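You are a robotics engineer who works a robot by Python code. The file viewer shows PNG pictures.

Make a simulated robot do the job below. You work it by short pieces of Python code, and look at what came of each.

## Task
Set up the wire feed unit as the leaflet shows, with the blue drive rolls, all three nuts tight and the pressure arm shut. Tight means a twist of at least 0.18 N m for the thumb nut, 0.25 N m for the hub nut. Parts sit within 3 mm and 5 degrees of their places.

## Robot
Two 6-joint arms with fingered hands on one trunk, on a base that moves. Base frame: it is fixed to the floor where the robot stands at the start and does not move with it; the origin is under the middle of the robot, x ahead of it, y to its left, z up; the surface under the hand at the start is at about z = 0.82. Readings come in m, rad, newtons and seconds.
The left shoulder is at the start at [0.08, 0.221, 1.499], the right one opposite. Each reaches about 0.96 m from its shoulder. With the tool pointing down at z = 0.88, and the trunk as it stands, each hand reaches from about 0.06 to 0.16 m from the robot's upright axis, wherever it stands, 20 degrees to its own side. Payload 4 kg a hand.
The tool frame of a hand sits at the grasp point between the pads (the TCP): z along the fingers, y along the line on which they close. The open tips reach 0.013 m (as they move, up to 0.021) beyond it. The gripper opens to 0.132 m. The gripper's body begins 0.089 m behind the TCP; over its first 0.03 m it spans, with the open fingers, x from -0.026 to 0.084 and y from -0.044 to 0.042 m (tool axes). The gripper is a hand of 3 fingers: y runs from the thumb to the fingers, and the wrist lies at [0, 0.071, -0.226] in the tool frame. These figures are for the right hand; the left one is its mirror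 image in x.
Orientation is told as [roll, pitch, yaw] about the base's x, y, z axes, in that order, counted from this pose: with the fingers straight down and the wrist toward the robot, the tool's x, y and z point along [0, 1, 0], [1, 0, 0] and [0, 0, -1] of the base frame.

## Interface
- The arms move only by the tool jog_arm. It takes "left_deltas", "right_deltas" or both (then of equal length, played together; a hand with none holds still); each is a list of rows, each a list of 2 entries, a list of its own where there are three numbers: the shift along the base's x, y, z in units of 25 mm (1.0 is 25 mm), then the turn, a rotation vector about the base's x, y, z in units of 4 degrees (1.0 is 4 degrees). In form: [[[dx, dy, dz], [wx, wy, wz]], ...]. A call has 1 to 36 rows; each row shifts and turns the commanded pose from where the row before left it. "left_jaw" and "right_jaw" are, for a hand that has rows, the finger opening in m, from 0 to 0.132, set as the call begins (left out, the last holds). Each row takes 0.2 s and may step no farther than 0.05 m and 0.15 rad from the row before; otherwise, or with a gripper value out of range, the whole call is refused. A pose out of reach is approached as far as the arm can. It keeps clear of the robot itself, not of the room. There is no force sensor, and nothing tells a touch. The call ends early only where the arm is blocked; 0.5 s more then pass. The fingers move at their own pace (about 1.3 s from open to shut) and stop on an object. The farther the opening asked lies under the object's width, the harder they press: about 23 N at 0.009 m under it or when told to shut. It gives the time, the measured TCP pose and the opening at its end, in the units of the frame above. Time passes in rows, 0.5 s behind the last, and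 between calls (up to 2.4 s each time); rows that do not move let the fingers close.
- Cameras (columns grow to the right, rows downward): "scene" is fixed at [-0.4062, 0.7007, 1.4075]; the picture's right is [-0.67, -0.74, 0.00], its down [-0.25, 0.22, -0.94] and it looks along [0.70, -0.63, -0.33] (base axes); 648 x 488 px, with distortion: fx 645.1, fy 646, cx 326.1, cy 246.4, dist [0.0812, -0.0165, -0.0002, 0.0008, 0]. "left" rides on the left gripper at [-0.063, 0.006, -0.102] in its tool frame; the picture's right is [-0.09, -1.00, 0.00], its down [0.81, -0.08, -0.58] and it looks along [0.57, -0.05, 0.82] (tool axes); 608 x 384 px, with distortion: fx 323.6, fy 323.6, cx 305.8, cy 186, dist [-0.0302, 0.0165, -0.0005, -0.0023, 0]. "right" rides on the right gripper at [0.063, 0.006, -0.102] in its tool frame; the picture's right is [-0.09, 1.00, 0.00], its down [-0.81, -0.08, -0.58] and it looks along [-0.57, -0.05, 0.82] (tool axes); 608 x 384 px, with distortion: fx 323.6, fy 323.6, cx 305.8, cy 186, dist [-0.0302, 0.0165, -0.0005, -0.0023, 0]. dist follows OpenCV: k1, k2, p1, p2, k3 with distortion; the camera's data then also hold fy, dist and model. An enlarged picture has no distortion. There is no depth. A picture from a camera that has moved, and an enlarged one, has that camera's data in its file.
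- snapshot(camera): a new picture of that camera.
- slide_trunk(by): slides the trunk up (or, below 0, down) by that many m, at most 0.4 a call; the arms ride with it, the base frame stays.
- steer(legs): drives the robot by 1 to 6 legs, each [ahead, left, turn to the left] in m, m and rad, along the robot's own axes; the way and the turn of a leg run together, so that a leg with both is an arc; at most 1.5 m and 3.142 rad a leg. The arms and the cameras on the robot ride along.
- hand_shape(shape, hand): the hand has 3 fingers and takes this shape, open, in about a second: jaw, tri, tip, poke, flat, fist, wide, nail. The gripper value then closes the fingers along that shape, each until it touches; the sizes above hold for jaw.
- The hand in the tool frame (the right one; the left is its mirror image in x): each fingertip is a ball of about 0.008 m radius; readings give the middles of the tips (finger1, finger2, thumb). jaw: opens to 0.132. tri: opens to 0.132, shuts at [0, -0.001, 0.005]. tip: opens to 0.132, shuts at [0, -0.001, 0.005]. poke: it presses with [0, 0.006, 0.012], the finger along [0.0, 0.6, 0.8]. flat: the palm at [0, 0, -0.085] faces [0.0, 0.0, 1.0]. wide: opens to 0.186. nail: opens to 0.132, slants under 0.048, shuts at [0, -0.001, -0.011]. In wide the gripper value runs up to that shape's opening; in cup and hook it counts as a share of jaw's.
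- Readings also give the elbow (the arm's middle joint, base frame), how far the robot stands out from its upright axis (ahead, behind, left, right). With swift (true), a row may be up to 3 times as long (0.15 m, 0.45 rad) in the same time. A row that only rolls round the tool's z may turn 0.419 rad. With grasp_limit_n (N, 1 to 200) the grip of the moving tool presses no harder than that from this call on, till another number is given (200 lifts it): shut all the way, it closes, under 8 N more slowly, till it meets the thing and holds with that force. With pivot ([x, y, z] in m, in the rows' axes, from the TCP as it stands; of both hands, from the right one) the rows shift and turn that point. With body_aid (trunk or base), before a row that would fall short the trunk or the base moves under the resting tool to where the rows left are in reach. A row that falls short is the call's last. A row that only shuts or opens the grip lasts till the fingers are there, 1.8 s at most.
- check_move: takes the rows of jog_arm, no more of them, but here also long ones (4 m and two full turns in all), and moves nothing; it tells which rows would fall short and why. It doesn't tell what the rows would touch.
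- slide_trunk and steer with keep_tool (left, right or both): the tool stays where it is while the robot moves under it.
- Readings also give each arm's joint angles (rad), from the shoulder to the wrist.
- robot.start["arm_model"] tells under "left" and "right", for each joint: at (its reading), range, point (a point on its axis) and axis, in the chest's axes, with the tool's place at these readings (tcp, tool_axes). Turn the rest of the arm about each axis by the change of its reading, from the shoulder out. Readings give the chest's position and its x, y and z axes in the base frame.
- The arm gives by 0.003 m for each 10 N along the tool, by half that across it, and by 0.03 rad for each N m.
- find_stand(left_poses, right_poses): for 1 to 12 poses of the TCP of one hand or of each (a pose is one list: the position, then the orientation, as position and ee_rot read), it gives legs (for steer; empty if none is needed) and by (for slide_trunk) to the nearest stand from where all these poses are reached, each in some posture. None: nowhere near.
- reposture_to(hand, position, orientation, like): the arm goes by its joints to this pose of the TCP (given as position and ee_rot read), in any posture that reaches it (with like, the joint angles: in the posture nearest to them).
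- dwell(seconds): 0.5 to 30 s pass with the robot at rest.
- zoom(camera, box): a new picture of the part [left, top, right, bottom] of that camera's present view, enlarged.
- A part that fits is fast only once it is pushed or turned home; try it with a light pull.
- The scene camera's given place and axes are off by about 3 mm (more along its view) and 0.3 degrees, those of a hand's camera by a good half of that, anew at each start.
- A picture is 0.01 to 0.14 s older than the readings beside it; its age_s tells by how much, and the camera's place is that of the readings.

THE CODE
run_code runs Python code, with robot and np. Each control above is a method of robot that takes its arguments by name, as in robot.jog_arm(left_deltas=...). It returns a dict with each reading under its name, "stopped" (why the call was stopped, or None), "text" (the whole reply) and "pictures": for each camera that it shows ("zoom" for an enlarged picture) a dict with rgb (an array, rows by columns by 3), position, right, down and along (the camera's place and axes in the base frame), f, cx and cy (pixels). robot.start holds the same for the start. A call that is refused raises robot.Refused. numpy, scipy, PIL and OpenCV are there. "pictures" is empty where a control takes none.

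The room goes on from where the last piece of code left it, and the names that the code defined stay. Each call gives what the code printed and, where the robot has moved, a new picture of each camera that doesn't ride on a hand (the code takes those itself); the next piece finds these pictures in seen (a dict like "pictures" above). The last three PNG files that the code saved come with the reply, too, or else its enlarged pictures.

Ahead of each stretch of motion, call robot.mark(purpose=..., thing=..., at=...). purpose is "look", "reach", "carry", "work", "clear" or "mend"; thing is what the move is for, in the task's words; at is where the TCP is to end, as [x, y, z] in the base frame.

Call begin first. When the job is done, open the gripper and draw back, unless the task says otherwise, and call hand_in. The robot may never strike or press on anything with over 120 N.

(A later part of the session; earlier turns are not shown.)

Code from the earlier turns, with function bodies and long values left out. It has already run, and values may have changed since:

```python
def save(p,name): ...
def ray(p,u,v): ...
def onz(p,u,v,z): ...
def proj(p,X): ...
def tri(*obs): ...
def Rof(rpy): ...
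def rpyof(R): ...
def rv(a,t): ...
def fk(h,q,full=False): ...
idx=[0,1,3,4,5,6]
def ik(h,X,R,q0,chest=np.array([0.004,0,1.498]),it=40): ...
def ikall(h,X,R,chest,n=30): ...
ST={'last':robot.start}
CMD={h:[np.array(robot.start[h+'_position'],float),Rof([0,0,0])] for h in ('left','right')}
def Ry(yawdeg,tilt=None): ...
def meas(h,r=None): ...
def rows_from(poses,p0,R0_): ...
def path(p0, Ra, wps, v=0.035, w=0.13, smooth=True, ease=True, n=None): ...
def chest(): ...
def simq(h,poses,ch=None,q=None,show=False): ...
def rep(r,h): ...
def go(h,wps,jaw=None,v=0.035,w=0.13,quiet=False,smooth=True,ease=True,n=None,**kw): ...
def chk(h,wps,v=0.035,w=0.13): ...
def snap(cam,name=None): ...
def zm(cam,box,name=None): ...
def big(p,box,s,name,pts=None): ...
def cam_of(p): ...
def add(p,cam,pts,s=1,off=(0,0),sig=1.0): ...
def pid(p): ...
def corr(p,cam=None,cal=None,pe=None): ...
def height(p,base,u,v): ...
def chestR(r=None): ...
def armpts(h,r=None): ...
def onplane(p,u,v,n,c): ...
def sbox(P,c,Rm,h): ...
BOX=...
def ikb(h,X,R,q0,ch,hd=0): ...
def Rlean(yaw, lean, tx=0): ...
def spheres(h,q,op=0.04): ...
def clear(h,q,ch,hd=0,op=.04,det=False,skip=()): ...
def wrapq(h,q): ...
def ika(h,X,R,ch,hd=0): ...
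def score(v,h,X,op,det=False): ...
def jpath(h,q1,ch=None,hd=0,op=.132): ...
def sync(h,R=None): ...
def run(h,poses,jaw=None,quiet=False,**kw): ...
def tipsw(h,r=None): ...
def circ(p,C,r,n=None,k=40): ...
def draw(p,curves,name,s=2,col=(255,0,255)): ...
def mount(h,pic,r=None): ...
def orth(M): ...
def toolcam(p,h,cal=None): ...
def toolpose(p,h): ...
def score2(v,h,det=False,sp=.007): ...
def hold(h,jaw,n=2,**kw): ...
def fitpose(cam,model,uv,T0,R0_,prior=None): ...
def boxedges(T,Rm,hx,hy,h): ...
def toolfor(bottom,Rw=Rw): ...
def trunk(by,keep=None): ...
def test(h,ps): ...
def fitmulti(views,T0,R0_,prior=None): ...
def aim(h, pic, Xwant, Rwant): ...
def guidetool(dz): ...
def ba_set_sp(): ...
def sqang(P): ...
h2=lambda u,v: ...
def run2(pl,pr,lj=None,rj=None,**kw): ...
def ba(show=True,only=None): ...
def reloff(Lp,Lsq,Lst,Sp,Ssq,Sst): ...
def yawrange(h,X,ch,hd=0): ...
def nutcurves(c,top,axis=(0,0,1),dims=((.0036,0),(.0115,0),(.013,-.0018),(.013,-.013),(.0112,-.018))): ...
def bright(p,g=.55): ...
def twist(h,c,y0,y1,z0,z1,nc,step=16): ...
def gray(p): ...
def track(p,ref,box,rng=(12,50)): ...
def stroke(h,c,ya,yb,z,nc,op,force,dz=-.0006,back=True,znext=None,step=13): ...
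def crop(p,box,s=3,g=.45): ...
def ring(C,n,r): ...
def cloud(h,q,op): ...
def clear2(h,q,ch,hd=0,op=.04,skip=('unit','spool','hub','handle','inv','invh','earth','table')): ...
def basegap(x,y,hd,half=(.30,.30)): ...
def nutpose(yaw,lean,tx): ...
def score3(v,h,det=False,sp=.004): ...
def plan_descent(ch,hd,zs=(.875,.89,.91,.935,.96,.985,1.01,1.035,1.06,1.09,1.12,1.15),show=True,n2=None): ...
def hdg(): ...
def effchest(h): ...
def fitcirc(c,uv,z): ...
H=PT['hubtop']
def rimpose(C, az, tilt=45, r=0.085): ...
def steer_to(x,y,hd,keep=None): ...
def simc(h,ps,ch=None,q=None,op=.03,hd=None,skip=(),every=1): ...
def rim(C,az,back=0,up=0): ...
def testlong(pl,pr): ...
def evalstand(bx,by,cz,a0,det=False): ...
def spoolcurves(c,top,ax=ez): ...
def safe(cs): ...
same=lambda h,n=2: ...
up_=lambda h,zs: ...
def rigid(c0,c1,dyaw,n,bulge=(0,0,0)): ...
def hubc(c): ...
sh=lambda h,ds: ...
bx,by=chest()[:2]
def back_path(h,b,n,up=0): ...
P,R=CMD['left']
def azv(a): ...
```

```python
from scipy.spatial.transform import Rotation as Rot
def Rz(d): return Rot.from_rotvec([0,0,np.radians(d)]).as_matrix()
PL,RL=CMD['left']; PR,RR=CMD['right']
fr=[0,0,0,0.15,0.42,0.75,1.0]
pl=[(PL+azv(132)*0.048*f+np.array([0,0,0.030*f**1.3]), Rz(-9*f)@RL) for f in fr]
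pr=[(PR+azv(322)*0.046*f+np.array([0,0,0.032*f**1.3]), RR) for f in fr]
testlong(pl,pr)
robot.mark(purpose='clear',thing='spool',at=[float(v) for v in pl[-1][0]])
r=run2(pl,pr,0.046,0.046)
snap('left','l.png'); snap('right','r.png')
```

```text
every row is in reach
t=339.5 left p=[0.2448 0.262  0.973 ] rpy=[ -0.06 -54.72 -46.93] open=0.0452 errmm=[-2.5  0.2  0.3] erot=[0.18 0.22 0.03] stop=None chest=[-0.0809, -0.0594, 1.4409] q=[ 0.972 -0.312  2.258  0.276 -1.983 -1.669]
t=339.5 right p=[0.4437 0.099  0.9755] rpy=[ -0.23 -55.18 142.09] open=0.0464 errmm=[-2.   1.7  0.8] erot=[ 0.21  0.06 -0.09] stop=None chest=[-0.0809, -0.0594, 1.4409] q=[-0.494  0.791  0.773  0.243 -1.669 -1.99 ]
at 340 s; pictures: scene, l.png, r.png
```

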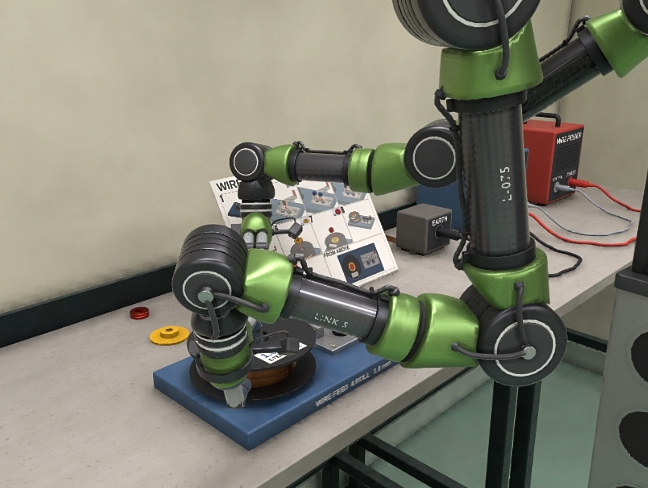

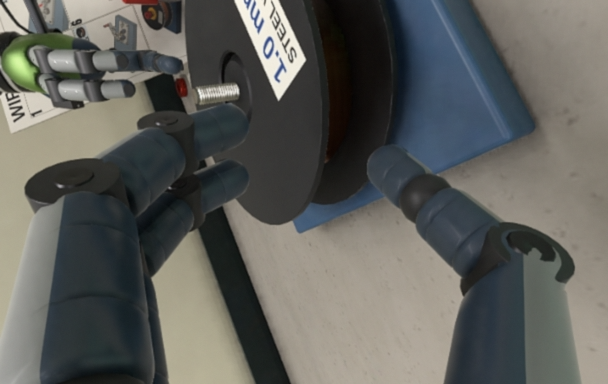

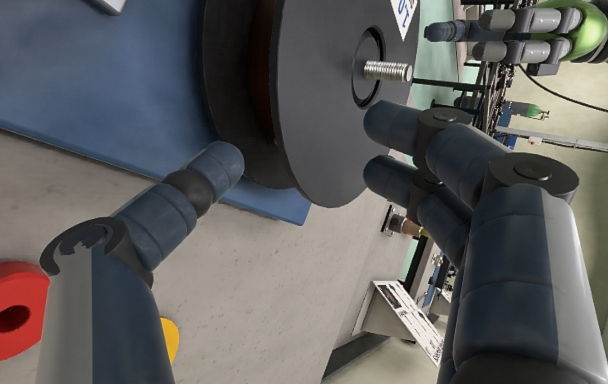

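```python
print(chest(), hdg(), effchest('left'))
X=np.array([H[0],H[1],0.975])
ch0=np.array(chest())
import time
t=time.time()
print(yawrange('left',X,np.array([ch0[0],ch0[1],1.51]),-0.018)); print(time.time()-t)
print(robot.start['arm_model']['left'])
```

```text
[-0.0809 -0.0594  1.4409] -0.017200023814897505 [-0.0797 -0.0594  1.4382]
555555555OOOOOOOOO66OOOOOOOO55555555
0.064910888671875
{'at': [0.72972, 1.29416, 0.0, 0.02147, -0.45937, -1.84446, -0.73409], 'range': [[-1.8675, 1.8675], [-1.15192, 2.16421], [0.0, 0.0], [0.03491, 2.56563], [-2.86234, 2.86234], [-2.00713, 2.00713], [-3.00197, 3.00197]], 'point': [[0.0745, 0.2208, 0.104], [0.0749, 0.2208, 0.0004], [0.1556, 0.293, -0.0301], [0.3517, 0.4682, -0.0646], [0.4237, 0.5324, -0.1287], [0.5916, 0.6825, -0.1868], [0.5469, 0.6824, -0.2406]], 'axis': [[-0.0034, 0.0, 1.0], [0.6666, -0.7454, 0.0023], [0.0, 0.0, 0.0], [0.6666, -0.7454, 0.0023], [-0.7221, -0.6451, 0.2499], [0.5156, -0.7427, -0.4272], [0.6392, 0.0014, 0.769]], 'slides': [False, False, False, False, False, False, False], 'tcp': [0.522, 0.6821, -0.4127], 'tool_axes': [[-0.0006, 1.0, -0.0013], [1.0, 0.0006, 0.0047], [0.0047, -0.0013, -1.0]]}
at 340 s; pictures: none, as the robot has not moved
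```

```python
for h in ('left','right'):
  print(h)
  for z in (1.48,1.51,1.54):
    for dx,dy in ([(0,0),(-0.05,0),(-0.10,0),(-0.13,0),(-0.16,0),(-0.19,0)] if h=='left' else [(0,0),(0.02,0.0),(0.04,0),(0.06,0),(0,0.03),(0,0.06),(0.03,0.03)]):
        print(z,dx,dy,[yawrange(h,np.array([H[0],H[1],zz]),np.array([ch0[0]+dx,ch0[1]+dy,z]),-0.018) for zz in (0.965,0.985)])
```

```text
left
1.48 0 0 ['5555555555OOOOOOOO66OOOOOOOO55555555', '5555555555OOOOOOOO66OOOOOOO555555555']
1.48 -0.05 0 ['555555555OOOOOOOOO66OOOOOOOO55555555', '5555555555OOOOOOOO66OOOOOOOO55555555']
1.48 -0.1 0 ['555555555OOOOOOOOO66OOOOOOOO55555555', '555555555OOOOOOOOO66OOOOOOOO55555555']
1.48 -0.13 0 ['555555555OOOOOOOOO66OOOOOOOOO5555555', '555555555OOOOOOOOO66OOOOOOOO55555555']
1.48 -0.16 0 ['55555555OOOOOOOOOO66OOOOOOOOO5555555', '555555555OOOOOOOOO66OOOOOOOOO5555555']
1.48 -0.19 0 ['55555555OOOOOOOOOO66OOOOOOOOOO555555', '55555555OOOOOOOOOO66OOOOOOOOO5555555']
1.51 0 0 ['555555555OOOOOOOOO66OOOOOOOO55555555', '5555555555OOOOOOOO66OOOOOOOO55555555']
1.51 -0.05 0 ['555555555OOOOOOOOO66OOOOOOOOO5555555', '555555555OOOOOOOOO66OOOOOOOO55555555']
1.51 -0.1 0 ['55555555OOOOOOOOOO66OOOOOOOOO5555555', '555555555OOOOOOOOO66OOOOOOOOO5555555']
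1.51 -0.13 0 ['55555555OOOOOOOOOO66OOOOOOOOO5555555', '55555555OOOOOOOOOO66OOOOOOOOO5555555']
1.51 -0.16 0 ['55555555OOOOOOOOOO6OOOOOOOOOOO555555', '55555555OOOOOOOOOO66OOOOOOOOO5555555']
1.51 -0.19 0 ['5555555OOOOOOOOOOO6OOOOOOOOOOOO55555', '5555555OOOOOOOOOOO66OOOOOOOOOO555555']
1.54 0 0 ['55555555xOOOOOOOOO66OOOOOOOOO5555555', '555555555OOOOOOOOO66OOOOOOOOO5555555']
1.54 -0.05 0 ['55555555OOOOOOOOOO6OOOOOOOOOO5555555', '555555555OOOOOOOOO66OOOOOOOOO5555555']
1.54 -0.1 0 ['55555555OOOOOOOOOO6OOOOOOOOOOO555555', '55555555OOOOOOOOOO66OOOOOOOOO5555555']
1.54 -0.13 0 ['5555555OOOOOOOOOOO6OOOOOOOOOOO555555', '55555555OOOOOOOOOO6OOOOOOOOOOO555555']
1.54 -0.16 0 ['5555555OOOOOOOOOOO6OOOOOOOOOOOO55555', '5555555OOOOOOOOOOO6OOOOOOOOOOO555555']
1.54 -0.19 0 ['55555OOOOOOOOOOOOO6OOOOOOOOOOOOO5555', '555555OOOOOOOOOOOO6OOOOOOOOOOOO55555']
right
1.48 0 0 ['55555555555OOOOOOOOOOOO66OOOOOOOOOOO', '555555555555OOOOOOOOOOO66OOOOOOOOOO5']
1.48 0.02 0.0 ['555555555555OOOOOOOOOOO66OOOOOOOOOOO', '5555555555555OOOOOOOOOO66OOOOOOOOOO5']
1.48 0.04 0 ['5555555555555OOOOOOOOOO66OOOOOOOOOOx', '5555555555555OOOOOOOOOO66OOOOOOOOOO5']
1.48 0.06 0 ['5555555555555OOOOOOOOOO66OOOOOOOOOO5', '55555555555555OOOOOOOOO66OOOOOOOOOO5']
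1.48 0 0.03 ['555555555555OOOOOOOOOOO6OOOOOOOOOOO5', '5555555555555OOOOOOOOOO6OOOOOOOOOO55']
1.48 0 0.06 ['555555555555OOOOOOOOOO66OOOOOOOOOO55', '5555555555555OOOOOOOOO66OOOOOOOOOO55']
1.48 0.03 0.03 ['5555555555555OOOOOOOOOO66OOOOOOOOOO5', '5555555555555OOOOOOOOOO66OOOOOOOOO55']
1.51 0 0 ['OOO......OOOOOOOOOOOOOO6OOOOOOOOOOOO', 'O5555555555OOOOOOOOOOOO66OOOOOOOOOOO']
1.51 0.02 0.0 ['O555555555OOOOOOOOOOOOO66OOOOOOOOOOO', '555555555555OOOOOOOOOOO66OOOOOOOOOOO']
1.51 0.04 0 ['O5555555555OOOOOOOOOOOO66OOOOOOOOOOO', '555555555555OOOOOOOOOOO66OOOOOOOOOOO']
1.51 0.06 0 ['555555555555OOOOOOOOOOO66OOOOOOOOOOO', '5555555555555OOOOOOOOOO66OOOOOOOOOOO']
1.51 0 0.03 ['55555555555OOOOOOOOOOOO6OOOOOOOOOOOO', '555555555555OOOOOOOOOOO6OOOOOOOOOOO5']
1.51 0 0.06 ['555555555555OOOOOOOOOOO6OOOOOOOOOOO5', '555555555555OOOOOOOOOOO6OOOOOOOOOOx5']
1.51 0.03 0.03 ['555555555555OOOOOOOOOOO66OOOOOOOOOOO', '555555555555xOOOOOOOOOO66OOOOOOOOOO5']
1.54 0 0 ['O..........OOOOOOOOOOOO6OOOOOOOOOOOO', 'OO.......OOOOOOOOOOOOOO6OOOOOOOOOOOO']
1.54 0.02 0.0 ['OO.......OOOOOOOOOOOOOO66OOOOOOOOOOO', 'OOOOO..OOOOOOOOOOOOOOOO66OOOOOOOOOOO']
1.54 0.04 0 ['OOOOOOOOOOOOOOOOOOOOOOO66OOOOOOOOOOO', 'O5555555555OOOOOOOOOOOO66OOOOOOOOOOO']
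1.54 0.06 0 ['OO55555555OOOOOOOOOOOOO66OOOOOOOOOOO', 'O55555555555OOOOOOOOOOO66OOOOOOOOOOO']
1.54 0 0.03 ['OOOOOOOOOOOOOOOOOOOOOOO6OOOOOOOOOOOO', 'O555555555OOOOOOOOOOOOO6OOOOOOOOOOOO']
1.54 0 0.06 ['5555555555OOOOOOOOOOOOO6OOOOOOOOOOOO', '55555555555OOOOOOOOOOOO6OOOOOOOOOOO5']
1.54 0.03 0.03 ['O555555555OOOOOOOOOOOOO66OOOOOOOOOOO', '55555555555OOOOOOOOOOOO66OOOOOOOOOOO']
at 340 s; pictures: none, as the robot has not moved
```

```python
print(ika('right',np.array([H[0],H[1],0.97]),Ry(200),np.array([ch0[0]+0.04,ch0[1],1.54]),-0.018))
print(ika('left',np.array([H[0],H[1],0.97]),Ry(230),np.array([ch0[0]+0.04,ch0[1],1.54]),-0.018))
for z in (1.54,1.56,1.58):
    for dx in (0.03,0.04,0.05,0.06,0.07,0.08,0.09,0.10,0.12):
        ok=[zz for zz in np.arange(0.94,1.02,0.005) if set(yawrange('right',np.array([H[0],H[1],zz]),np.array([ch0[0]+dx,ch0[1],z]),-0.018))<=set('O6')]
        print(z,dx,np.round(ok,3), yawrange('left',np.array([H[0],H[1],0.99]),np.array([ch0[0]+dx,ch0[1],z]),-0.018))
```

```text
(array([-1.0668,  0.332 ,  0.    ,  1.338 , -0.4652, -1.1497, -2.3628]), 0)
(array([-0.1162, -0.3089,  0.    ,  2.0578, -0.5833, -1.3724, -2.1294]), 0)
1.54 0.03 [0.975] 555555555OOOOOOOOO66OOOOOOOO55555555
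1.54 0.04 [0.965 0.97 ] 555555555OOOOOOOOO66OOOOOOOO55555555
1.54 0.05 [0.955 0.96 ] 555555555OOOOOOOOb66OOOOOOOO55555555
1.54 0.06 [0.945 0.95  0.955] 555555555OOOOOOObb66bbOOOOOO55555555
1.54 0.07 [0.94  0.945] 555555555OOOOOObbb66bbbOOOOO55555555
1.54 0.08 [0.94] 555555555OOOOObbbb66bbbbOOOO55555555
1.54 0.09 [] 555555555OOOObbbbb66bbbbbOOO55555555
1.54 0.1 [] 555555555OOObbbbbb66bbbbbbOO55555555
1.54 0.12 [] 5555555555Obbbbbbb66bbbbbbbO55555555
1.56 0.03 [0.995] 555555555OOOOOOOOO66OOOOOOOOO5555555
1.56 0.04 [0.985 0.99 ] 555555555OOOOOOOOO66OOOOOOOOO5555555
1.56 0.05 [0.975 0.98 ] 555555555OOOOOOOOb66bOOOOOOOO5555555
1.56 0.06 [0.965 0.97  0.975] 555555555OOOOOOObb66bbOOOOOOO5555555
1.56 0.07 [0.96  0.965] 555555555OOOOOObbb66bbbOOOOOO5555555
1.56 0.08 [0.95  0.955 0.96 ] 555555555OOOOObbbb66bbbbOOOOO5555555
1.56 0.09 [0.94  0.945 0.95  0.955] 555555555OOOObbbbb66bbbbbOOOO5555555
1.56 0.1 [0.94  0.945 0.95 ] 555555555OOObbbbbb66bbbbbbOOO5555555
1.56 0.12 [0.94] 555555555OObbbbbbb66bbbbbbbOO5555555
1.58 0.03 [1.015] 55555555OOOOOOOOOO6OOOOOOOOOO5555555
1.58 0.04 [1.005 1.01 ] 55555555OOOOOOOOOO6OOOOOOOOOO5555555
1.58 0.05 [0.995 1.   ] 55555555OOOOOOOOOb6bbOOOOOOOO5555555
1.58 0.06 [0.985 0.99  0.995] 55555555OOOOOOOObb6bbbOOOOOOO5555555
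1.58 0.07 [0.98  0.985] 55555555OOOOOOObbb6bbbbOOOOOO5555555
1.58 0.08 [0.97  0.975 0.98 ] 55555555xOOOOObbbb6bbbbbOOOOO5555555
1.58 0.09 [0.96  0.965 0.97  0.975] 555555555OOOObbbbb6bbbbbbOOOO5555555
1.58 0.1 [0.955 0.96  0.965 0.97 ] 555555555OOObbbbbb6bbbbbbbOOO5555555
1.58 0.12 [0.94  0.945 0.95  0.955 0.96 ] 555555555OObbbbbbb6bbbbbbbbOO5555555
at 340 s; pictures: none, as the robot has not moved
```

```python
print(BOX)
chN=np.array([ch0[0]+0.045,ch0[1],1.555])
for nm,X in (('washer',[0.6012,0.188,0.868]),('nut',[0.5553,0.0864,0.865]),('hub',[H[0],H[1],0.96]),('hubhi',[H[0],H[1],1.01])):
    print(nm,yawrange('left',np.array(X),chN,-0.018))
for zz in (0.96,0.965,0.97,0.975,0.98,0.985,0.99):
    print(zz,yawrange('right',np.array([H[0],H[1],zz]),chN,-0.018))
for y in (220,180,140,100,55,20,-20,-60,-110):
    print(y,ika('right',np.array([H[0],H[1],0.975]),Ry(y),chN,-0.018))
```

```text
{'leaf': (array([ 0.6019, -0.1685,  0.985 ]), array([[ 0.8701, -0.0624,  0.4889],
       [ 0.0527,  0.998 ,  0.0336],
       [-0.49  , -0.0035,  0.8717]]), array([0.003 , 0.211 , 0.1515])), 'splash': (array([0.814 , 0.0555, 0.88  ]), array([[ 0.9977, -0.068 ,  0.    ],
       [ 0.068 ,  0.9977,  0.    ],
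       [ 0.    ,  0.    ,  1.    ]]), array([0.02 , 3.   , 0.031])), 'wall': (array([0.9167, 0.0625, 1.5   ]), array([[ 0.9977, -0.068 ,  0.    ],
       [ 0.068 ,  0.9977,  0.    ],
       [ 0.    ,  0.    ,  1.    ]]), array([0.1, 3. , 2. ])), 'table': (array([0.516 , 0.0352, 0.801 ]), array([[ 0.9977, -0.068 ,  0.    ],
       [ 0.068 ,  0.9977,  0.    ],
       [ 0.    ,  0.    ,  1.    ]]), array([0.34, 3.  , 0.05])), 'earth': (array([ 0.655, -0.617,  0.875]), array([[ 0.9977, -0.068 ,  0.    ],
       [ 0.068 ,  0.9977,  0.    ],
       [ 0.    ,  0.    ,  1.    ]]), array([0.052, 0.06 , 0.058])), 'inv': (array([ 0.76, -0.9 ,  0.92]), array([[ 0.9977, -0.068 ,  0.    ],
       [ 0.068 ,  0.9977,  0.    ],
       [ 0.    ,  0.    ,  1.    ]]), array([0.15 , 0.112, 0.105])), 'invh': (array([ 0.76, -0.9 ,  1.04]), array([[ 0.9977, -0.068 ,  0.    ],
       [ 0.068 ,  0.9977,  0.    ],
       [ 0.    ,  0.    ,  1.    ]]), array([0.09, 0.02, 0.04])), 'spool': (array([ 0.36 , -0.32 ,  0.881]), array([[ 0.9977, -0.068 ,  0.    ],
       [ 0.068 ,  0.9977,  0.    ],
       [ 0.    ,  0.    ,  1.    ]]), array([0.09, 0.09, 0.03])), 'unit': (array([0.357, 0.067, 0.881]), array([[ 0.9977, -0.068 ,  0.    ],
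       [ 0.068 ,  0.9977,  0.    ],
       [ 0.    ,  0.    ,  1.    ]]), array([0.115, 0.217, 0.035])), 'hub': (array([0.35 , 0.17 , 0.921]), array([[ 0.9977, -0.068 ,  0.    ],
       [ 0.068 ,  0.9977,  0.    ],
       [ 0.    ,  0.    ,  1.    ]]), array([0.03, 0.03, 0.07])), 'handle': (array([ 0.51 , -0.03 ,  0.921]), array([[ 0.9977, -0.068 ,  0.    ],
       [ 0.068 ,  0.9977,  0.    ],
       [ 0.    ,  0.    ,  1.    ]]), array([0.015, 0.015, 0.065]))}
washer ...........OOOOOOO6OOOOOOOO.........
nut ......OOOOOOOOOOO6OOOOOOOOOOO.......
hub 55555555OOOOOOOOOO6OOOOOOOOOO5555555
hubhi 555555555OOOOOOOOO66OOOOOOOO55555555
0.96 OOO......OOOOOOOOOOOOOO66OOOOOOOOOOO
0.965 OOOO....OOOOOOOOOOOOOOO66OOOOOOOOOOO
0.97 OOOO....OOOOOOOOOOOOOOO66OOOOOOOOOOO
0.975 OOOOOOOOOOOOOOOOOOOOOOO66OOOOOOOOOOO
0.98 OOOOOOOOOOOOOOOOOOOOOOO66OOOOOOOOOOO
0.985 OOO555555xOOOOOOOOOOOOO66OOOOOOOOOOO
0.99 OO55555555OOOOOOOOOOOOO66OOOOOOOOOOO
220 (array([-1.032 ,  0.2899,  0.    ,  1.3695, -0.2347, -1.0058, -2.7662]), 0)
180 (array([-1.1056,  0.3838,  0.    ,  1.2319, -0.6235, -1.307 , -1.9827]), 0)
140 (array([-1.1171,  0.5472,  0.    ,  0.9716, -0.6738, -1.6754, -1.3636]), 0)
100 (array([-1.0737,  0.7384,  0.    ,  0.6345, -0.4434, -1.9107, -0.724 ]), 0)
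55 (array([-0.9907,  0.9185,  0.    ,  0.2834,  0.0109, -1.8971,  0.0117]), 0)
20 (array([-0.9248,  0.7787,  0.    ,  0.559 ,  0.372 , -1.9305,  0.5823]), 0)
-20 (array([-0.873 ,  0.586 ,  0.    ,  0.9061,  0.6527, -1.7415,  1.236 ]), 0)
-60 (array([-0.8713,  0.4136,  0.    ,  1.1863,  0.6649, -1.3871,  1.8482]), 0)
-110 (array([-0.9567,  0.2882,  0.    ,  1.372 ,  0.2163, -0.9993,  2.8051]), 0)
at 340 s; pictures: none, as the robot has not moved
```

```python
Ru=BOX['unit'][1]
BOX['spool']=(np.array([H[0],H[1],0.915]),Ru,np.array([0.09,0.09,0.028]))
BOX['hub']=(np.array([H[0],H[1],0.93]),Ru,np.array([0.006,0.006,0.041]))
BOX['handle']=(np.array([0.527,-0.051,0.925]),Ru,np.array([0.008,0.008,0.031]))
robot.mark(purpose='reach',thing='yellow washer',at=[0.6012,0.188,0.869])
trunk(1.555-chest()[2])
r=robot.steer(legs=[[0.045,0,0]]); ST['last']=r
sync('left'); sync('right')
print(r['text'])
print(CMD)
```

```text
trunk [-0.0811, -0.0594, 1.5554] None
time_s: 343.5
left_position: [0.2892, 0.2616, 1.0872]
left_ee_rot: [0.004, -0.957, -0.824]
left_opening: 0.0452
left_shape: jaw
left_fingertips: [[-0.0118, 0.0311, 0.0053], [0.0118, 0.0303, 0.005], [-0.0002, -0.0315, 0.0042]]
left_joint angles: [0.976, -0.314, 0.0, 2.26, 0.278, -1.983, -1.672]
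left_elbow: [-0.0028, 0.092, 1.1856]
right_position: [0.4883, 0.0987, 1.0898]
right_ee_rot: [-0.008, -0.962, 2.481]
right_opening: 0.0464
right_shape: tip
right_fingertips: [[0.0122, 0.0312, 0.0048], [-0.0126, 0.0307, 0.0048], [0.0006, -0.0328, 0.004]]
right_joint angles: [-0.494, 0.785, 0.0, 0.782, 0.243, -1.672, -1.988]
right_elbow: [0.2986, -0.151, 1.3163]
trunk travel left (down, up): [-0.807, 0.033]
robot x, y, heading: [-0.0425, -0.0584, -0.019]
stands out: [0.698, 0.29, 0.492, 0.317]
chest position: [-0.0393, -0.0614, 1.5541]
chest axes: [[0.9999, -0.0171, -0.0004], [0.0171, 0.9999, -0.0008], [0.0004, 0.0008, 1.0]]
{'left': [array([0.2892, 0.2616, 1.0872]), array([[ 0.7316,  0.3913,  0.5582],
       [ 0.6817, -0.4227, -0.5972],
       [ 0.0023,  0.8175, -0.576 ]])], 'right': [array([0.4883, 0.0987, 1.0898]), array([[-0.6187, -0.4516, -0.6428],
       [-0.7856,  0.3509,  0.5096],
       [-0.0046,  0.8203, -0.5719]])]}
at 344 s; pictures: scene
```

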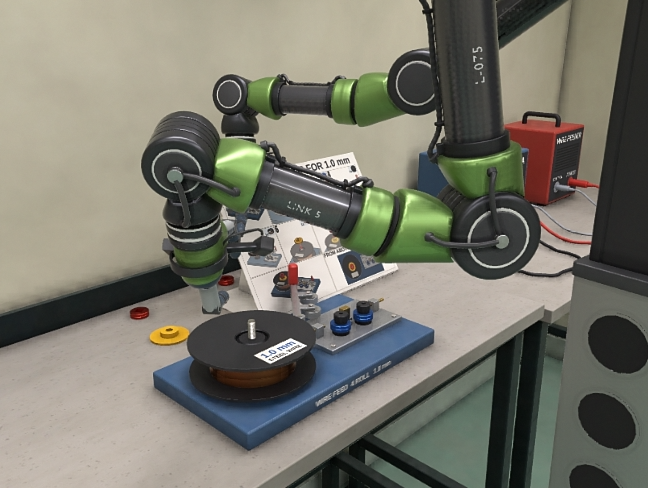

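```python
z1=zm('scene',[170,280,350,415],'a.png')
z2=zm('scene',[140,305,200,350],'b.png')
z3=zm('scene',[240,200,400,320],'c.png')
```

```text
at 344 s; pictures: a.png, b.png, c.png
```

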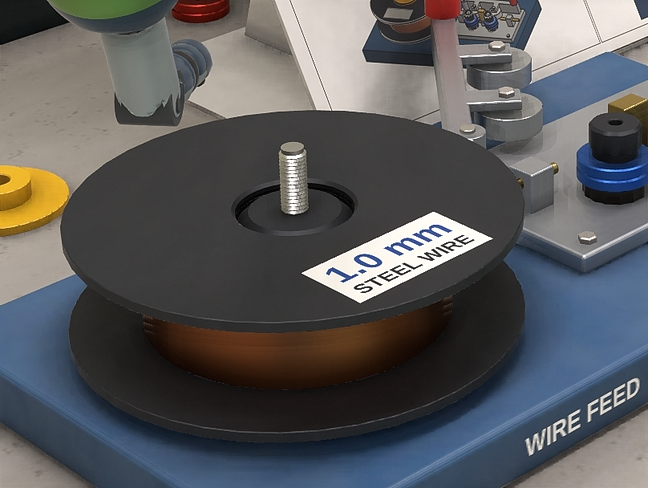

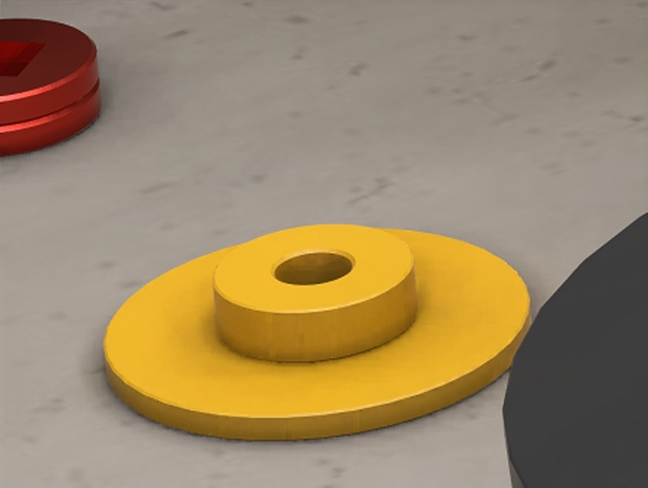

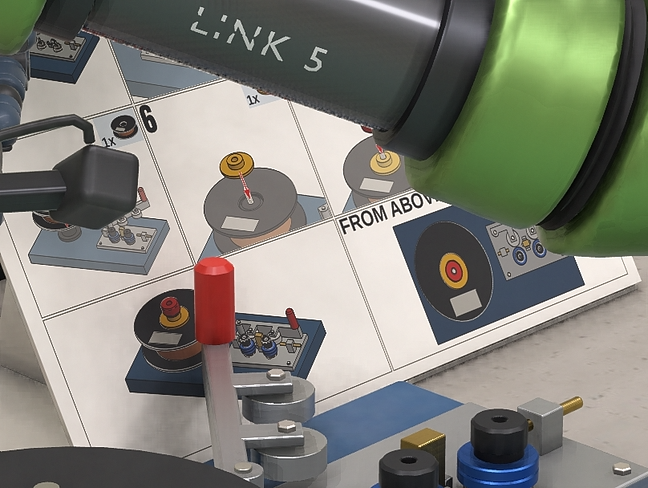

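```python
zc=z2
# washer centre from the enlarged scene picture
W=onz(corr(z2,'scene') if 'cal' not in z2 else z2,314,268,0.8645); print(W)
WC=np.array([0.6012,0.188,0.8645])
psi=215
RW=Ry(psi)
pre=WC-RW[:,1]*0.0015; pre[2]=0.925
pl=path(CMD['left'][0],CMD['left'][1],[(np.array([0.50,0.235,1.03]),Ry(245,) ),(pre+np.array([0,0,0.03]),RW),(pre,RW)],v=0.04,w=0.14)
n=len(pl); print(n)
PARK=np.array([0.40,-0.09,1.08])
pr=path(CMD['right'][0],CMD['right'][1],[(PARK,Ry(215))],v=0.04,w=0.14)
print(len(pr))
pr=pr+[pr[-1]]*(n-len(pr))
simc('left',pl,op=0.045,every=2)
simc('right',pr,op=0.045,every=2)
testlong(pl,pr)
```

```text
[0.6034 0.187  0.8645]
17
13
[0.299 0.26  1.084] [ 0.91 -0.29  2.25  0.23 -1.97 -1.68] m 0.04 e 0.0 [(0.1124, 'spool', 'tip'), (0.1309, 'hub', 'tip')]
[0.337 0.256 1.074] [ 0.68 -0.21  2.21  0.07 -1.91 -1.72] m 0.1 e 0.0 [(0.1051, 'spool', 'tip'), (0.1175, 'hub', 'tip')]
[0.374 0.251 1.064] [ 0.49 -0.13  2.14 -0.1  -1.85 -1.79] m 0.15 e 0.0 [(0.0986, 'spool', 'tip'), (0.1085, 'hub', 'tip')]
[0.411 0.246 1.054] [ 0.33 -0.04  2.05 -0.26 -1.78 -1.89] m 0.22 e 0.0 [(0.0928, 'spool', 'tip'), (0.1027, 'hub', 'tip')]
[0.449 0.241 1.044] [ 0.19  0.04  1.93 -0.42 -1.69 -1.99] m 0.31 e 0.0 [(0.0903, 'spool', 'tip'), (0.1092, 'hub', 'tip')]
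[0.486 0.237 1.034] [ 0.08  0.11  1.8  -0.56 -1.58 -2.09] m 0.43 e 0.0 [(0.0896, 'spool', 'tip'), (0.1121, 'unit', 'tip')]
[0.532 0.22  1.006] [ 0.02  0.18  1.61 -0.57 -1.39 -2.19] m 0.62 e 0.0 [(0.0883, 'spool', 'tip'), (0.0931, 'unit', 'tip')]
[0.584 0.197 0.969] [-0.    0.28  1.37 -0.49 -1.14 -2.33] m 0.67 e 0.0 [(0.0983, 'unit', 'f2'), (0.1082, 'spool', 'f2')]
[0.602 0.189 0.925] [-0.01  0.34  1.16 -0.48 -0.96 -2.34] m 0.66 e 0.0 [(0.0936, 'unit', 'f2'), (0.0994, 'leaf', 'wrist')]
[0.484 0.09  1.089] [-0.5   0.75  0.87  0.22 -1.69 -2.04] m 0.32 e 0.0 [(0.0687, 'leaf', 'palm'), (0.1289, 'spool', 'tip')]
[0.47  0.059 1.088] [-0.51  0.61  1.15  0.13 -1.72 -2.23] m 0.28 e 0.0 [(0.0857, 'leaf', 'knuckle'), (0.1324, 'spool', 'tip')]
[0.455 0.027 1.086] [-0.52  0.49  1.39  0.06 -1.71 -2.43] m 0.29 e 0.0 [(0.1008, 'leaf', 'knuckle'), (0.131, 'handle', 'f2')]
[ 0.44  -0.004  1.084] [-0.52  0.36  1.62  0.02 -1.67 -2.64] m 0.34 e 0.0 [(0.1201, 'leaf', 'knuckle'), (0.1285, 'handle', 'tip')]
[ 0.425 -0.036  1.083] [-0.52  0.22  1.82  0.01 -1.59 -2.86] m 0.14 e 0.0 [(0.131, 'handle', 'tip'), (0.1431, 'leaf', 'knuckle')]
[ 0.411 -0.067  1.081] [-0.51  0.07  2.    0.04 -1.48 -3.09] m -0.09 e 0.0 [(0.1409, 'handle', 'tip'), (0.1551, 'unit', 'tip')]
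[ 0.4  -0.09  1.08] [-0.48 -0.05  2.11  0.1  -1.37 -3.27] m -0.27 e 0.0 [(0.1506, 'handle', 'tip'), (0.157, 'unit', 'tip')]
[ 0.4  -0.09  1.08] [-0.48 -0.05  2.11  0.1  -1.37 -3.27] m -0.27 e 0.0 [(0.1506, 'handle', 'tip'), (0.157, 'unit', 'tip')]
[ 0.4  -0.09  1.08] [-0.48 -0.05  2.11  0.1  -1.37 -3.27] m -0.27 e 0.0 [(0.1506, 'handle', 'tip'), (0.157, 'unit', 'tip')]
right hand would fall short: row 11, 12, 13 (row 11: joint 6 at its end (1 is at the shoulder); short by 0.012 m and 0.087 rad; another posture of the arm reaches the last pose; with body_aid the robot looks for a place from which the rows are in reach)
at 344 s; pictures: scene
```

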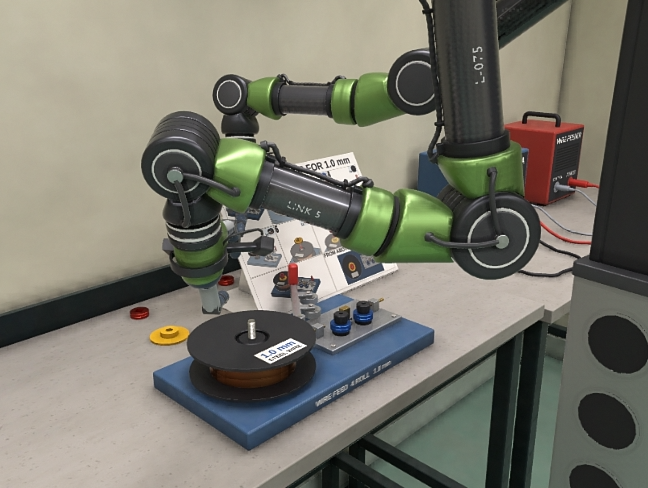

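```python
pr=path(CMD['right'][0],CMD['right'][1],[(PARK,Ry(185))],v=0.035,w=0.12)
pr=pr+[pr[-1]]*(n-len(pr))
testlong(pl,pr)
robot.mark(purpose='reach',thing='yellow washer',at=[0.602,0.189,0.869])
r=run2(pl,pr,0.044,None)
pL=snap('left','l.png'); pR=snap('right','r.png')
print(pL.keys())
```

```text
every row is in reach
t=348.2 left p=[0.6049 0.1878 0.9247] rpy=[   0.23    0.11 -145.07] open=0.044 errmm=[ 2.5 -1.1 -0.3] erot=[-0.12 -0.23 -0.07] stop=None chest=[-0.0358, -0.0614, 1.5543] q=[-0.003  0.337  1.166 -0.476 -0.958 -2.342]
t=348.2 right p=[ 0.4015 -0.0927  1.0799] rpy=[   0.29   -0.06 -175.15] open=0.0464 errmm=[ 1.5 -2.7 -0.1] erot=[-0.29  0.03 -0.15] stop=None chest=[-0.0358, -0.0614, 1.5543] q=[-0.585 -0.033  2.094 -0.309 -1.429 -2.717]
dict_keys(['position', 'right', 'down', 'along', 'f', 'cx', 'cy', 'fy', 'dist', 'model', 'age_s', 'rgb'])
at 348 s; pictures: scene, l.png, r.png
```

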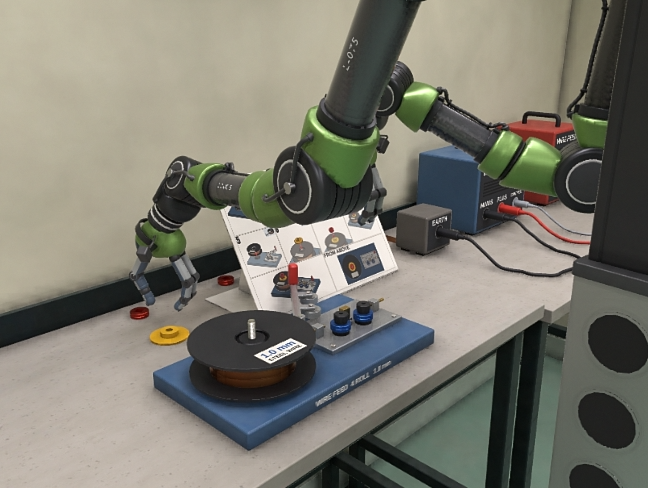

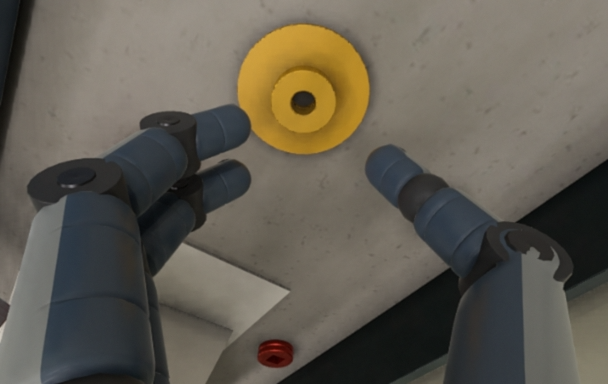

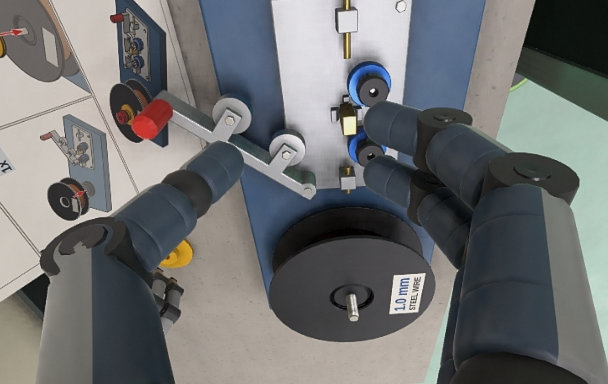

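```python
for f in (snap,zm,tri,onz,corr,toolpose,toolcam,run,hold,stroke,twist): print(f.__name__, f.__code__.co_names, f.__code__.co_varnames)
zl=zm('left',[230,15,380,165],'a.png')
print(onz(pL,303,101.5,0.8645))
```

```text
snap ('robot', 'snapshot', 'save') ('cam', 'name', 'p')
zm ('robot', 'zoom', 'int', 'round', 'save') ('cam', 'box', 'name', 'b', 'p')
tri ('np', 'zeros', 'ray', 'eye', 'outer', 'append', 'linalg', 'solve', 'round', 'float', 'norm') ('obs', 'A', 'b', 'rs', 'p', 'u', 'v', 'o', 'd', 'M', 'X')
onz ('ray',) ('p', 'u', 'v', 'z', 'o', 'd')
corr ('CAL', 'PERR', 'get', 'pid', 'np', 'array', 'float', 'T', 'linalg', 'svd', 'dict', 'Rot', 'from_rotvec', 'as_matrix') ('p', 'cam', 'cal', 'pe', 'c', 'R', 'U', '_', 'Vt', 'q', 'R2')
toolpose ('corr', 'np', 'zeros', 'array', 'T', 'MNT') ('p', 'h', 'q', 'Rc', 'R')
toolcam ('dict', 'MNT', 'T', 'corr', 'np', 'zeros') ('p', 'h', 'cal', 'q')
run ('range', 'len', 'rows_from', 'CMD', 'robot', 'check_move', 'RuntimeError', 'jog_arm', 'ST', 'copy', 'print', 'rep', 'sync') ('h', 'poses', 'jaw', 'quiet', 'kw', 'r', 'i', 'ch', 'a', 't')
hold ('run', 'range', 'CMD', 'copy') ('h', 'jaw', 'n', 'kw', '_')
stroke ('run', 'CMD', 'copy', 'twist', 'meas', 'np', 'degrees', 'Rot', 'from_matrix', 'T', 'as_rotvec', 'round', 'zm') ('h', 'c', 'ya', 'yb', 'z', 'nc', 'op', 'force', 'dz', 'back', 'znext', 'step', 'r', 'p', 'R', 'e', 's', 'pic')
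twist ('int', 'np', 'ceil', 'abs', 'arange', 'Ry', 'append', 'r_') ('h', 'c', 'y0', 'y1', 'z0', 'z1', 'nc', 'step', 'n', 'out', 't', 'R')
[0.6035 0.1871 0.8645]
at 348 s; pictures: a.png
```

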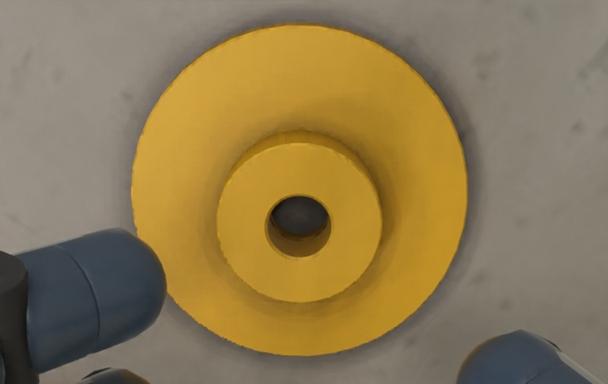

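```python
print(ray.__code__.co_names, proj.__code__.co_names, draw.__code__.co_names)
print(tri((corr(zl,'left'),298.5,225.5),(corr(z2,'scene'),314,268)))
print(onz(corr(zl,'left'),298.5,225.5,0.8645))
print(toolpose(pL,'left'))
print(meas('left'))
```

```text
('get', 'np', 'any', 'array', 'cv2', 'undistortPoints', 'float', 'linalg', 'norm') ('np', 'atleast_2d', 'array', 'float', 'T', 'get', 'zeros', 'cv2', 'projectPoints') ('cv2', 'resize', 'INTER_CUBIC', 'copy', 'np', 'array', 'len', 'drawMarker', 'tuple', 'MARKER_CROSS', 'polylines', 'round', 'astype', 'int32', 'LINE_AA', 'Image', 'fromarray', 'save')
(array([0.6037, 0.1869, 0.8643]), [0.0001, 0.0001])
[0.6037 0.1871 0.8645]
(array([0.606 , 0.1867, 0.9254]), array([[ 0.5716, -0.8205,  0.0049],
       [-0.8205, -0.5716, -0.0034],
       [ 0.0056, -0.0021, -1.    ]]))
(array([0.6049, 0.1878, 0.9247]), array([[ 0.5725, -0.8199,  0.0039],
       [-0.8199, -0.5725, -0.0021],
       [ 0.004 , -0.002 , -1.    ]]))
at 348 s; pictures: none, as the robot has not moved
```

```python
P,R=CMD['left']
tgt=P+np.array([-0.0004,0.0004,0]); tgt[2]=0.869
r=go('left',[(tgt,R)],v=0.022)
pL=snap('left','l.png')
zm('scene',[130,290,210,350],'a.png')
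```

```text
t=349.7 left p=[0.6027 0.1878 0.87  ] rpy=[   0.23    0.11 -145.07] open=0.044 errmm=[ 0.7 -1.5  1. ] erot=[-0.12 -0.23 -0.07] stop=None chest=[-0.036, -0.0616, 1.5543] q=[-0.002  0.389  0.918 -0.557 -0.787 -2.22 ]
at 350 s; pictures: scene, l.png, a.png
```

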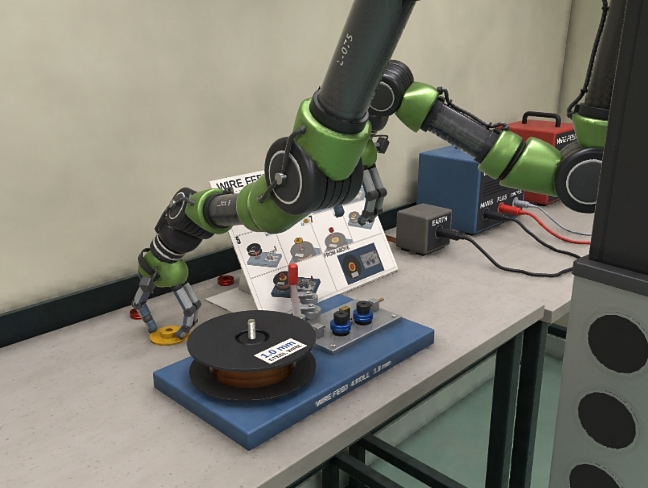

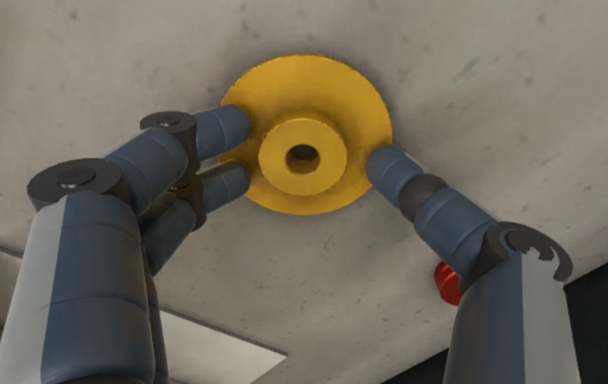

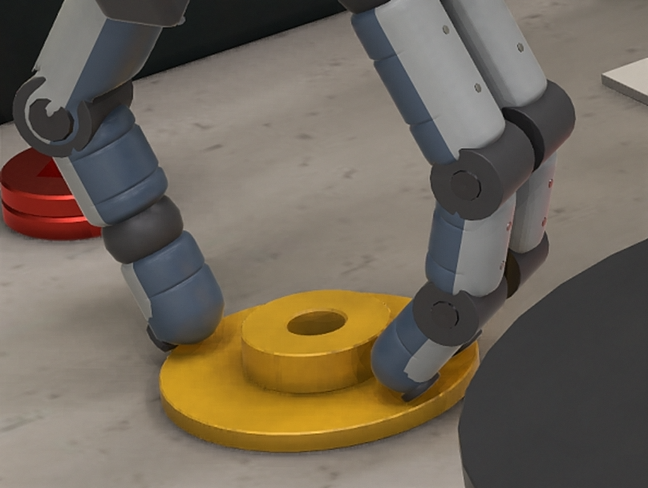

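```python
P,R=CMD['left']
P2=P+np.array([0.0005,0,-0.0014])
r=run('left',[(P2,R)]*4,jaw=0.012,grasp_limit_n=12)
print(r['left_fingertips'])
pL=snap('left','l.png')
zm('scene',[130,290,210,350],'a.png')
```

```text
t=351.1 left p=[0.6051 0.1879 0.8698] rpy=[   0.23    0.17 -145.19] open=0.0295 errmm=[ 2.6 -1.4  2.2] erot=[-0.09 -0.27 -0.19] stop=None chest=[-0.036, -0.0616, 1.5543] q=[-0.002  0.393  0.911 -0.562 -0.782 -2.215]
[[-0.0114, 0.0211, 0.0041], [0.0121, 0.0217, 0.0041], [0.0, -0.022, 0.0031]]
at 351 s; pictures: scene, l.png, a.png
```

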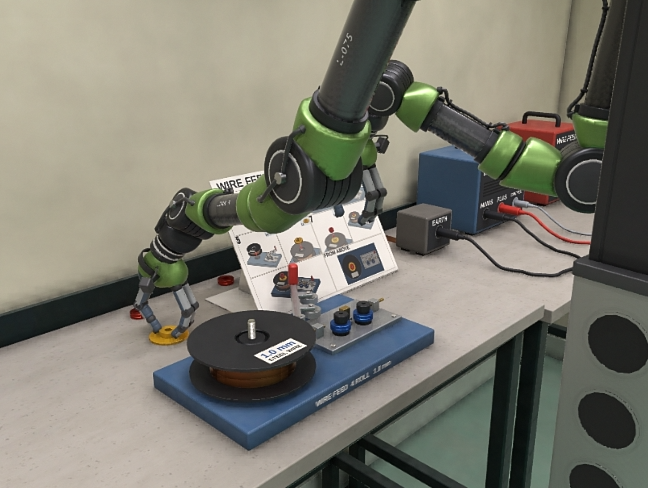

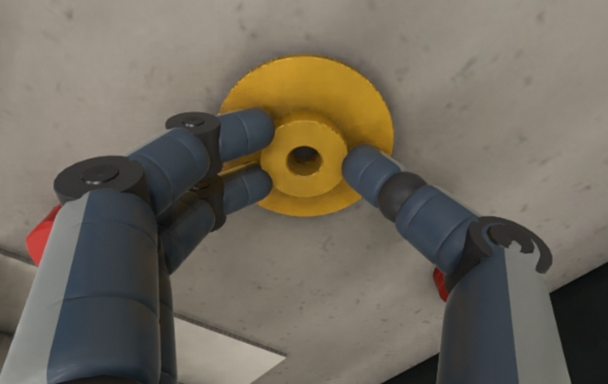

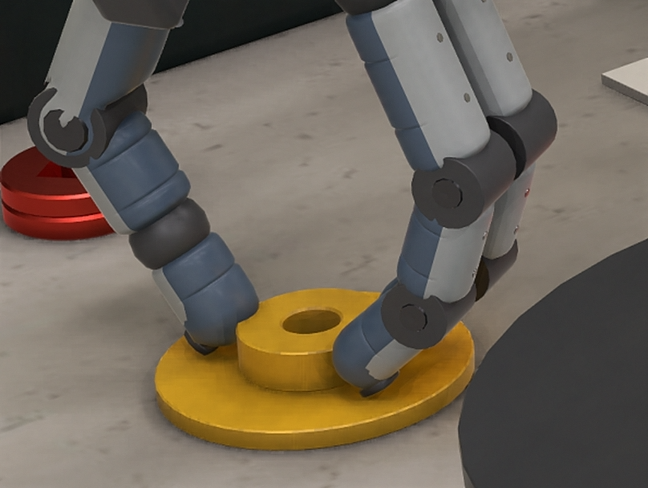

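```python
robot.mark(purpose='carry',thing='yellow washer',at=[float(H[0]),float(H[1]),0.963])
P,R=CMD['left']
r=run('left',[(P+np.array([0,0,d]),R) for d in (0.004,0.011,0.02)])
print(r['left_fingertips'])
pL=snap('left','l.png')
zs=zm('scene',[130,280,210,340],'a.png')
```

```text
t=352.3 left p=[0.6041 0.1882 0.8878] rpy=[   0.17    0.   -145.24] open=0.0277 errmm=[ 1.6 -1.1  0.2] erot=[-0.14 -0.1  -0.24] stop=None chest=[-0.0357, -0.0614, 1.5542] q=[-0.002  0.367  1.009 -0.525 -0.845 -2.267]
[[-0.0125, 0.0209, 0.0053], [0.0114, 0.0215, 0.0053], [0.0, -0.0207, 0.003]]
at 352 s; pictures: scene, l.png, a.png
```

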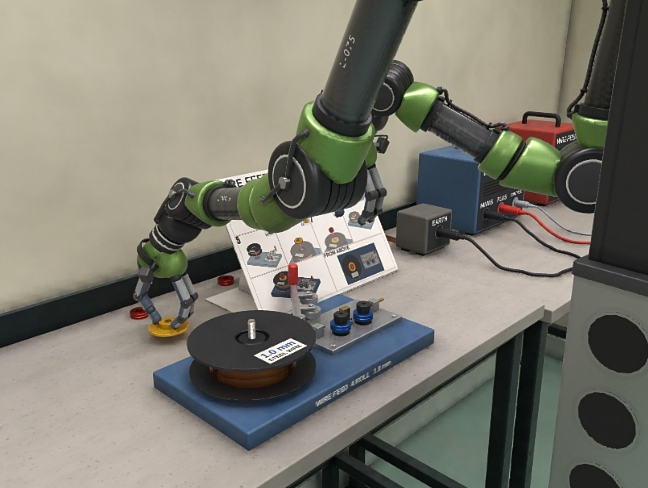

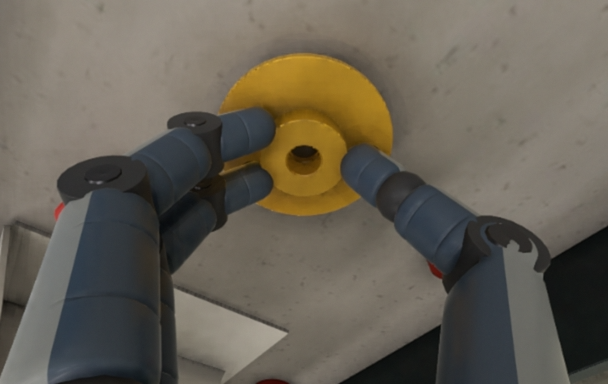

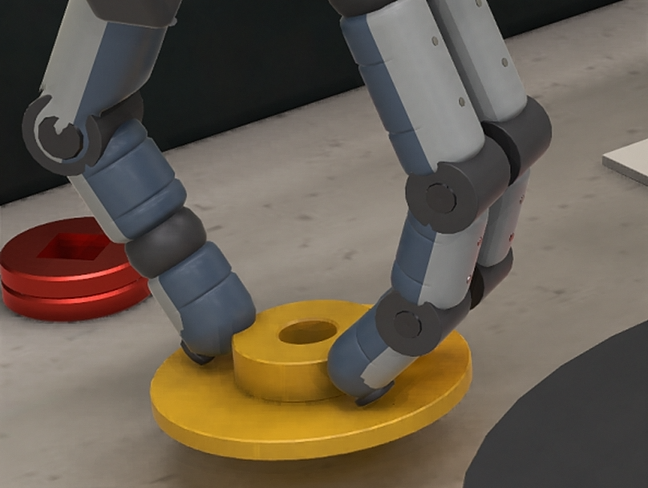

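```python
zl=zm('left',[250,105,360,215],'a.png')
zr=zm('right',[312,270,392,335],'b.png')
zh=zm('scene',[228,305,276,345],'c.png')
```

```text
at 352 s; pictures: a.png, b.png, c.png
```

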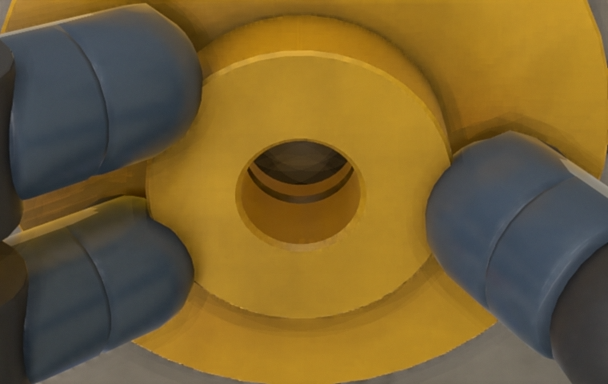

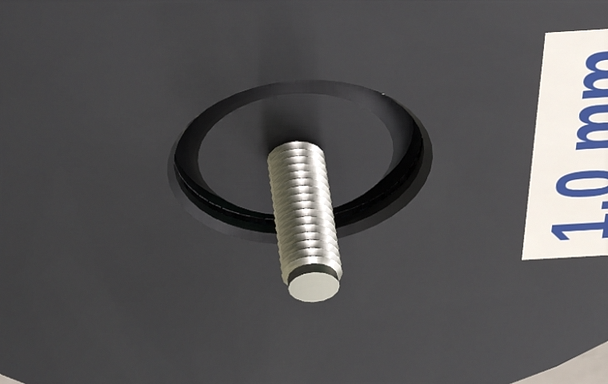

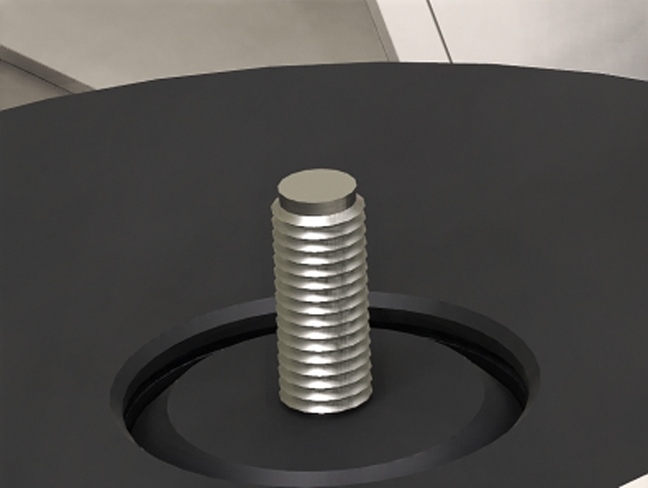

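```python
Hs=tri((corr(zr,'right'),314,286.5),(corr(zh,'scene'),317.5,186)); print(Hs)
Wh=tri((corr(zl,'left'),300,195),(corr(zs,'scene'),308,333)); print(Wh)
tp,tR=toolpose(zl,'left'); wt=tR.T@(Wh[0]-tp); print(wt)
tp2,tR2=meas('left'); print(tR2.T@(Wh[0]-tp2))
print(tri((corr(zr,'right'),296,155),(corr(zh,'scene'),326,398)))
```

```text
(array([0.3491, 0.1778, 0.9709]), [0.0003, 0.0003])
(array([0.602 , 0.1883, 0.8833]), [0.0001, 0.0001])
[-0.0001  0.001   0.0049]
[-0.0013  0.0017  0.0045]
(array([0.3491, 0.1779, 0.9408]), [0.0003, 0.0003])
at 352 s; pictures: none, as the robot has not moved
```

```python
HS=np.array([0.3491,0.1778,0.971])
wt=np.array([-0.0007,0.0013,0.0047])
RW=Ry(215)
T=HS-RW@np.array([wt[0],wt[1],0]); T[2]=0.996
err=np.array([0.0015,-0.001,0.001])
Tc=T-err
P,R=CMD['left']
ps=path(P,R,[(np.array([0.585,0.188,0.975]),RW),(np.array([0.47,0.184,1.008]),RW),(Tc+np.array([0.01,0,0.008]),RW),(Tc,RW)],v=0.032)
simc('left',ps,op=0.028,every=2)
r=run('left',ps)
print(T)
zl=zm('left',[250,105,360,215],'a.png')
zr=zm('right',[312,270,392,350],'b.png')
zh=zm('scene',[222,290,282,340],'c.png')
```

```text
[0.599 0.189 0.904] [-0.    0.34  1.09 -0.5  -0.91 -2.31] m 0.69 e 0.0 [(0.0797, 'table', 'tip'), (0.0843, 'unit', 'knuckle')]
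[0.587 0.188 0.962] [-0.    0.28  1.36 -0.44 -1.09 -2.41] m 0.59 e 0.0 [(0.0997, 'unit', 'f2'), (0.108, 'leaf', 'knuckle')]
[0.537 0.186 0.989] [-0.01  0.14  1.62 -0.42 -1.2  -2.46] m 0.54 e 0.0 [(0.0807, 'unit', 'tip'), (0.0815, 'spool', 'f2')]
[0.479 0.184 1.005] [-0.02 -0.    1.84 -0.42 -1.28 -2.49] m 0.51 e 0.0 [(0.0573, 'spool', 'tip'), (0.0818, 'unit', 'tip')]
[0.42  0.182 1.006] [-0.04 -0.16  2.   -0.43 -1.29 -2.48] m 0.53 e 0.0 [(0.049, 'hub', 'tip'), (0.0557, 'spool', 'tip')]
[0.361 0.179 1.001] [-0.06 -0.32  2.13 -0.44 -1.26 -2.44] m 0.44 e 0.0 [(0.0237, 'hub', 'tip'), (0.0511, 'spool', 'tip')]
[0.349 0.179 0.995] [-0.06 -0.36  2.14 -0.45 -1.24 -2.42] m 0.43 e 0.0 [(0.0225, 'hub', 'tip'), (0.045, 'spool', 'tip')]
t=355.2 left p=[0.3526 0.1789 0.9965] rpy=[   0.29    0.06 -145.24] open=0.0272 errmm=[ 3.5 -0.1  1.5] erot=[-0.2  -0.21 -0.24] stop=None chest=[-0.036, -0.0612, 1.5551] q=[-0.061 -0.358  2.133 -0.445 -1.229 -2.423]
[0.3506 0.178  0.996 ]
at 355 s; pictures: scene, a.png, b.png, c.png
```

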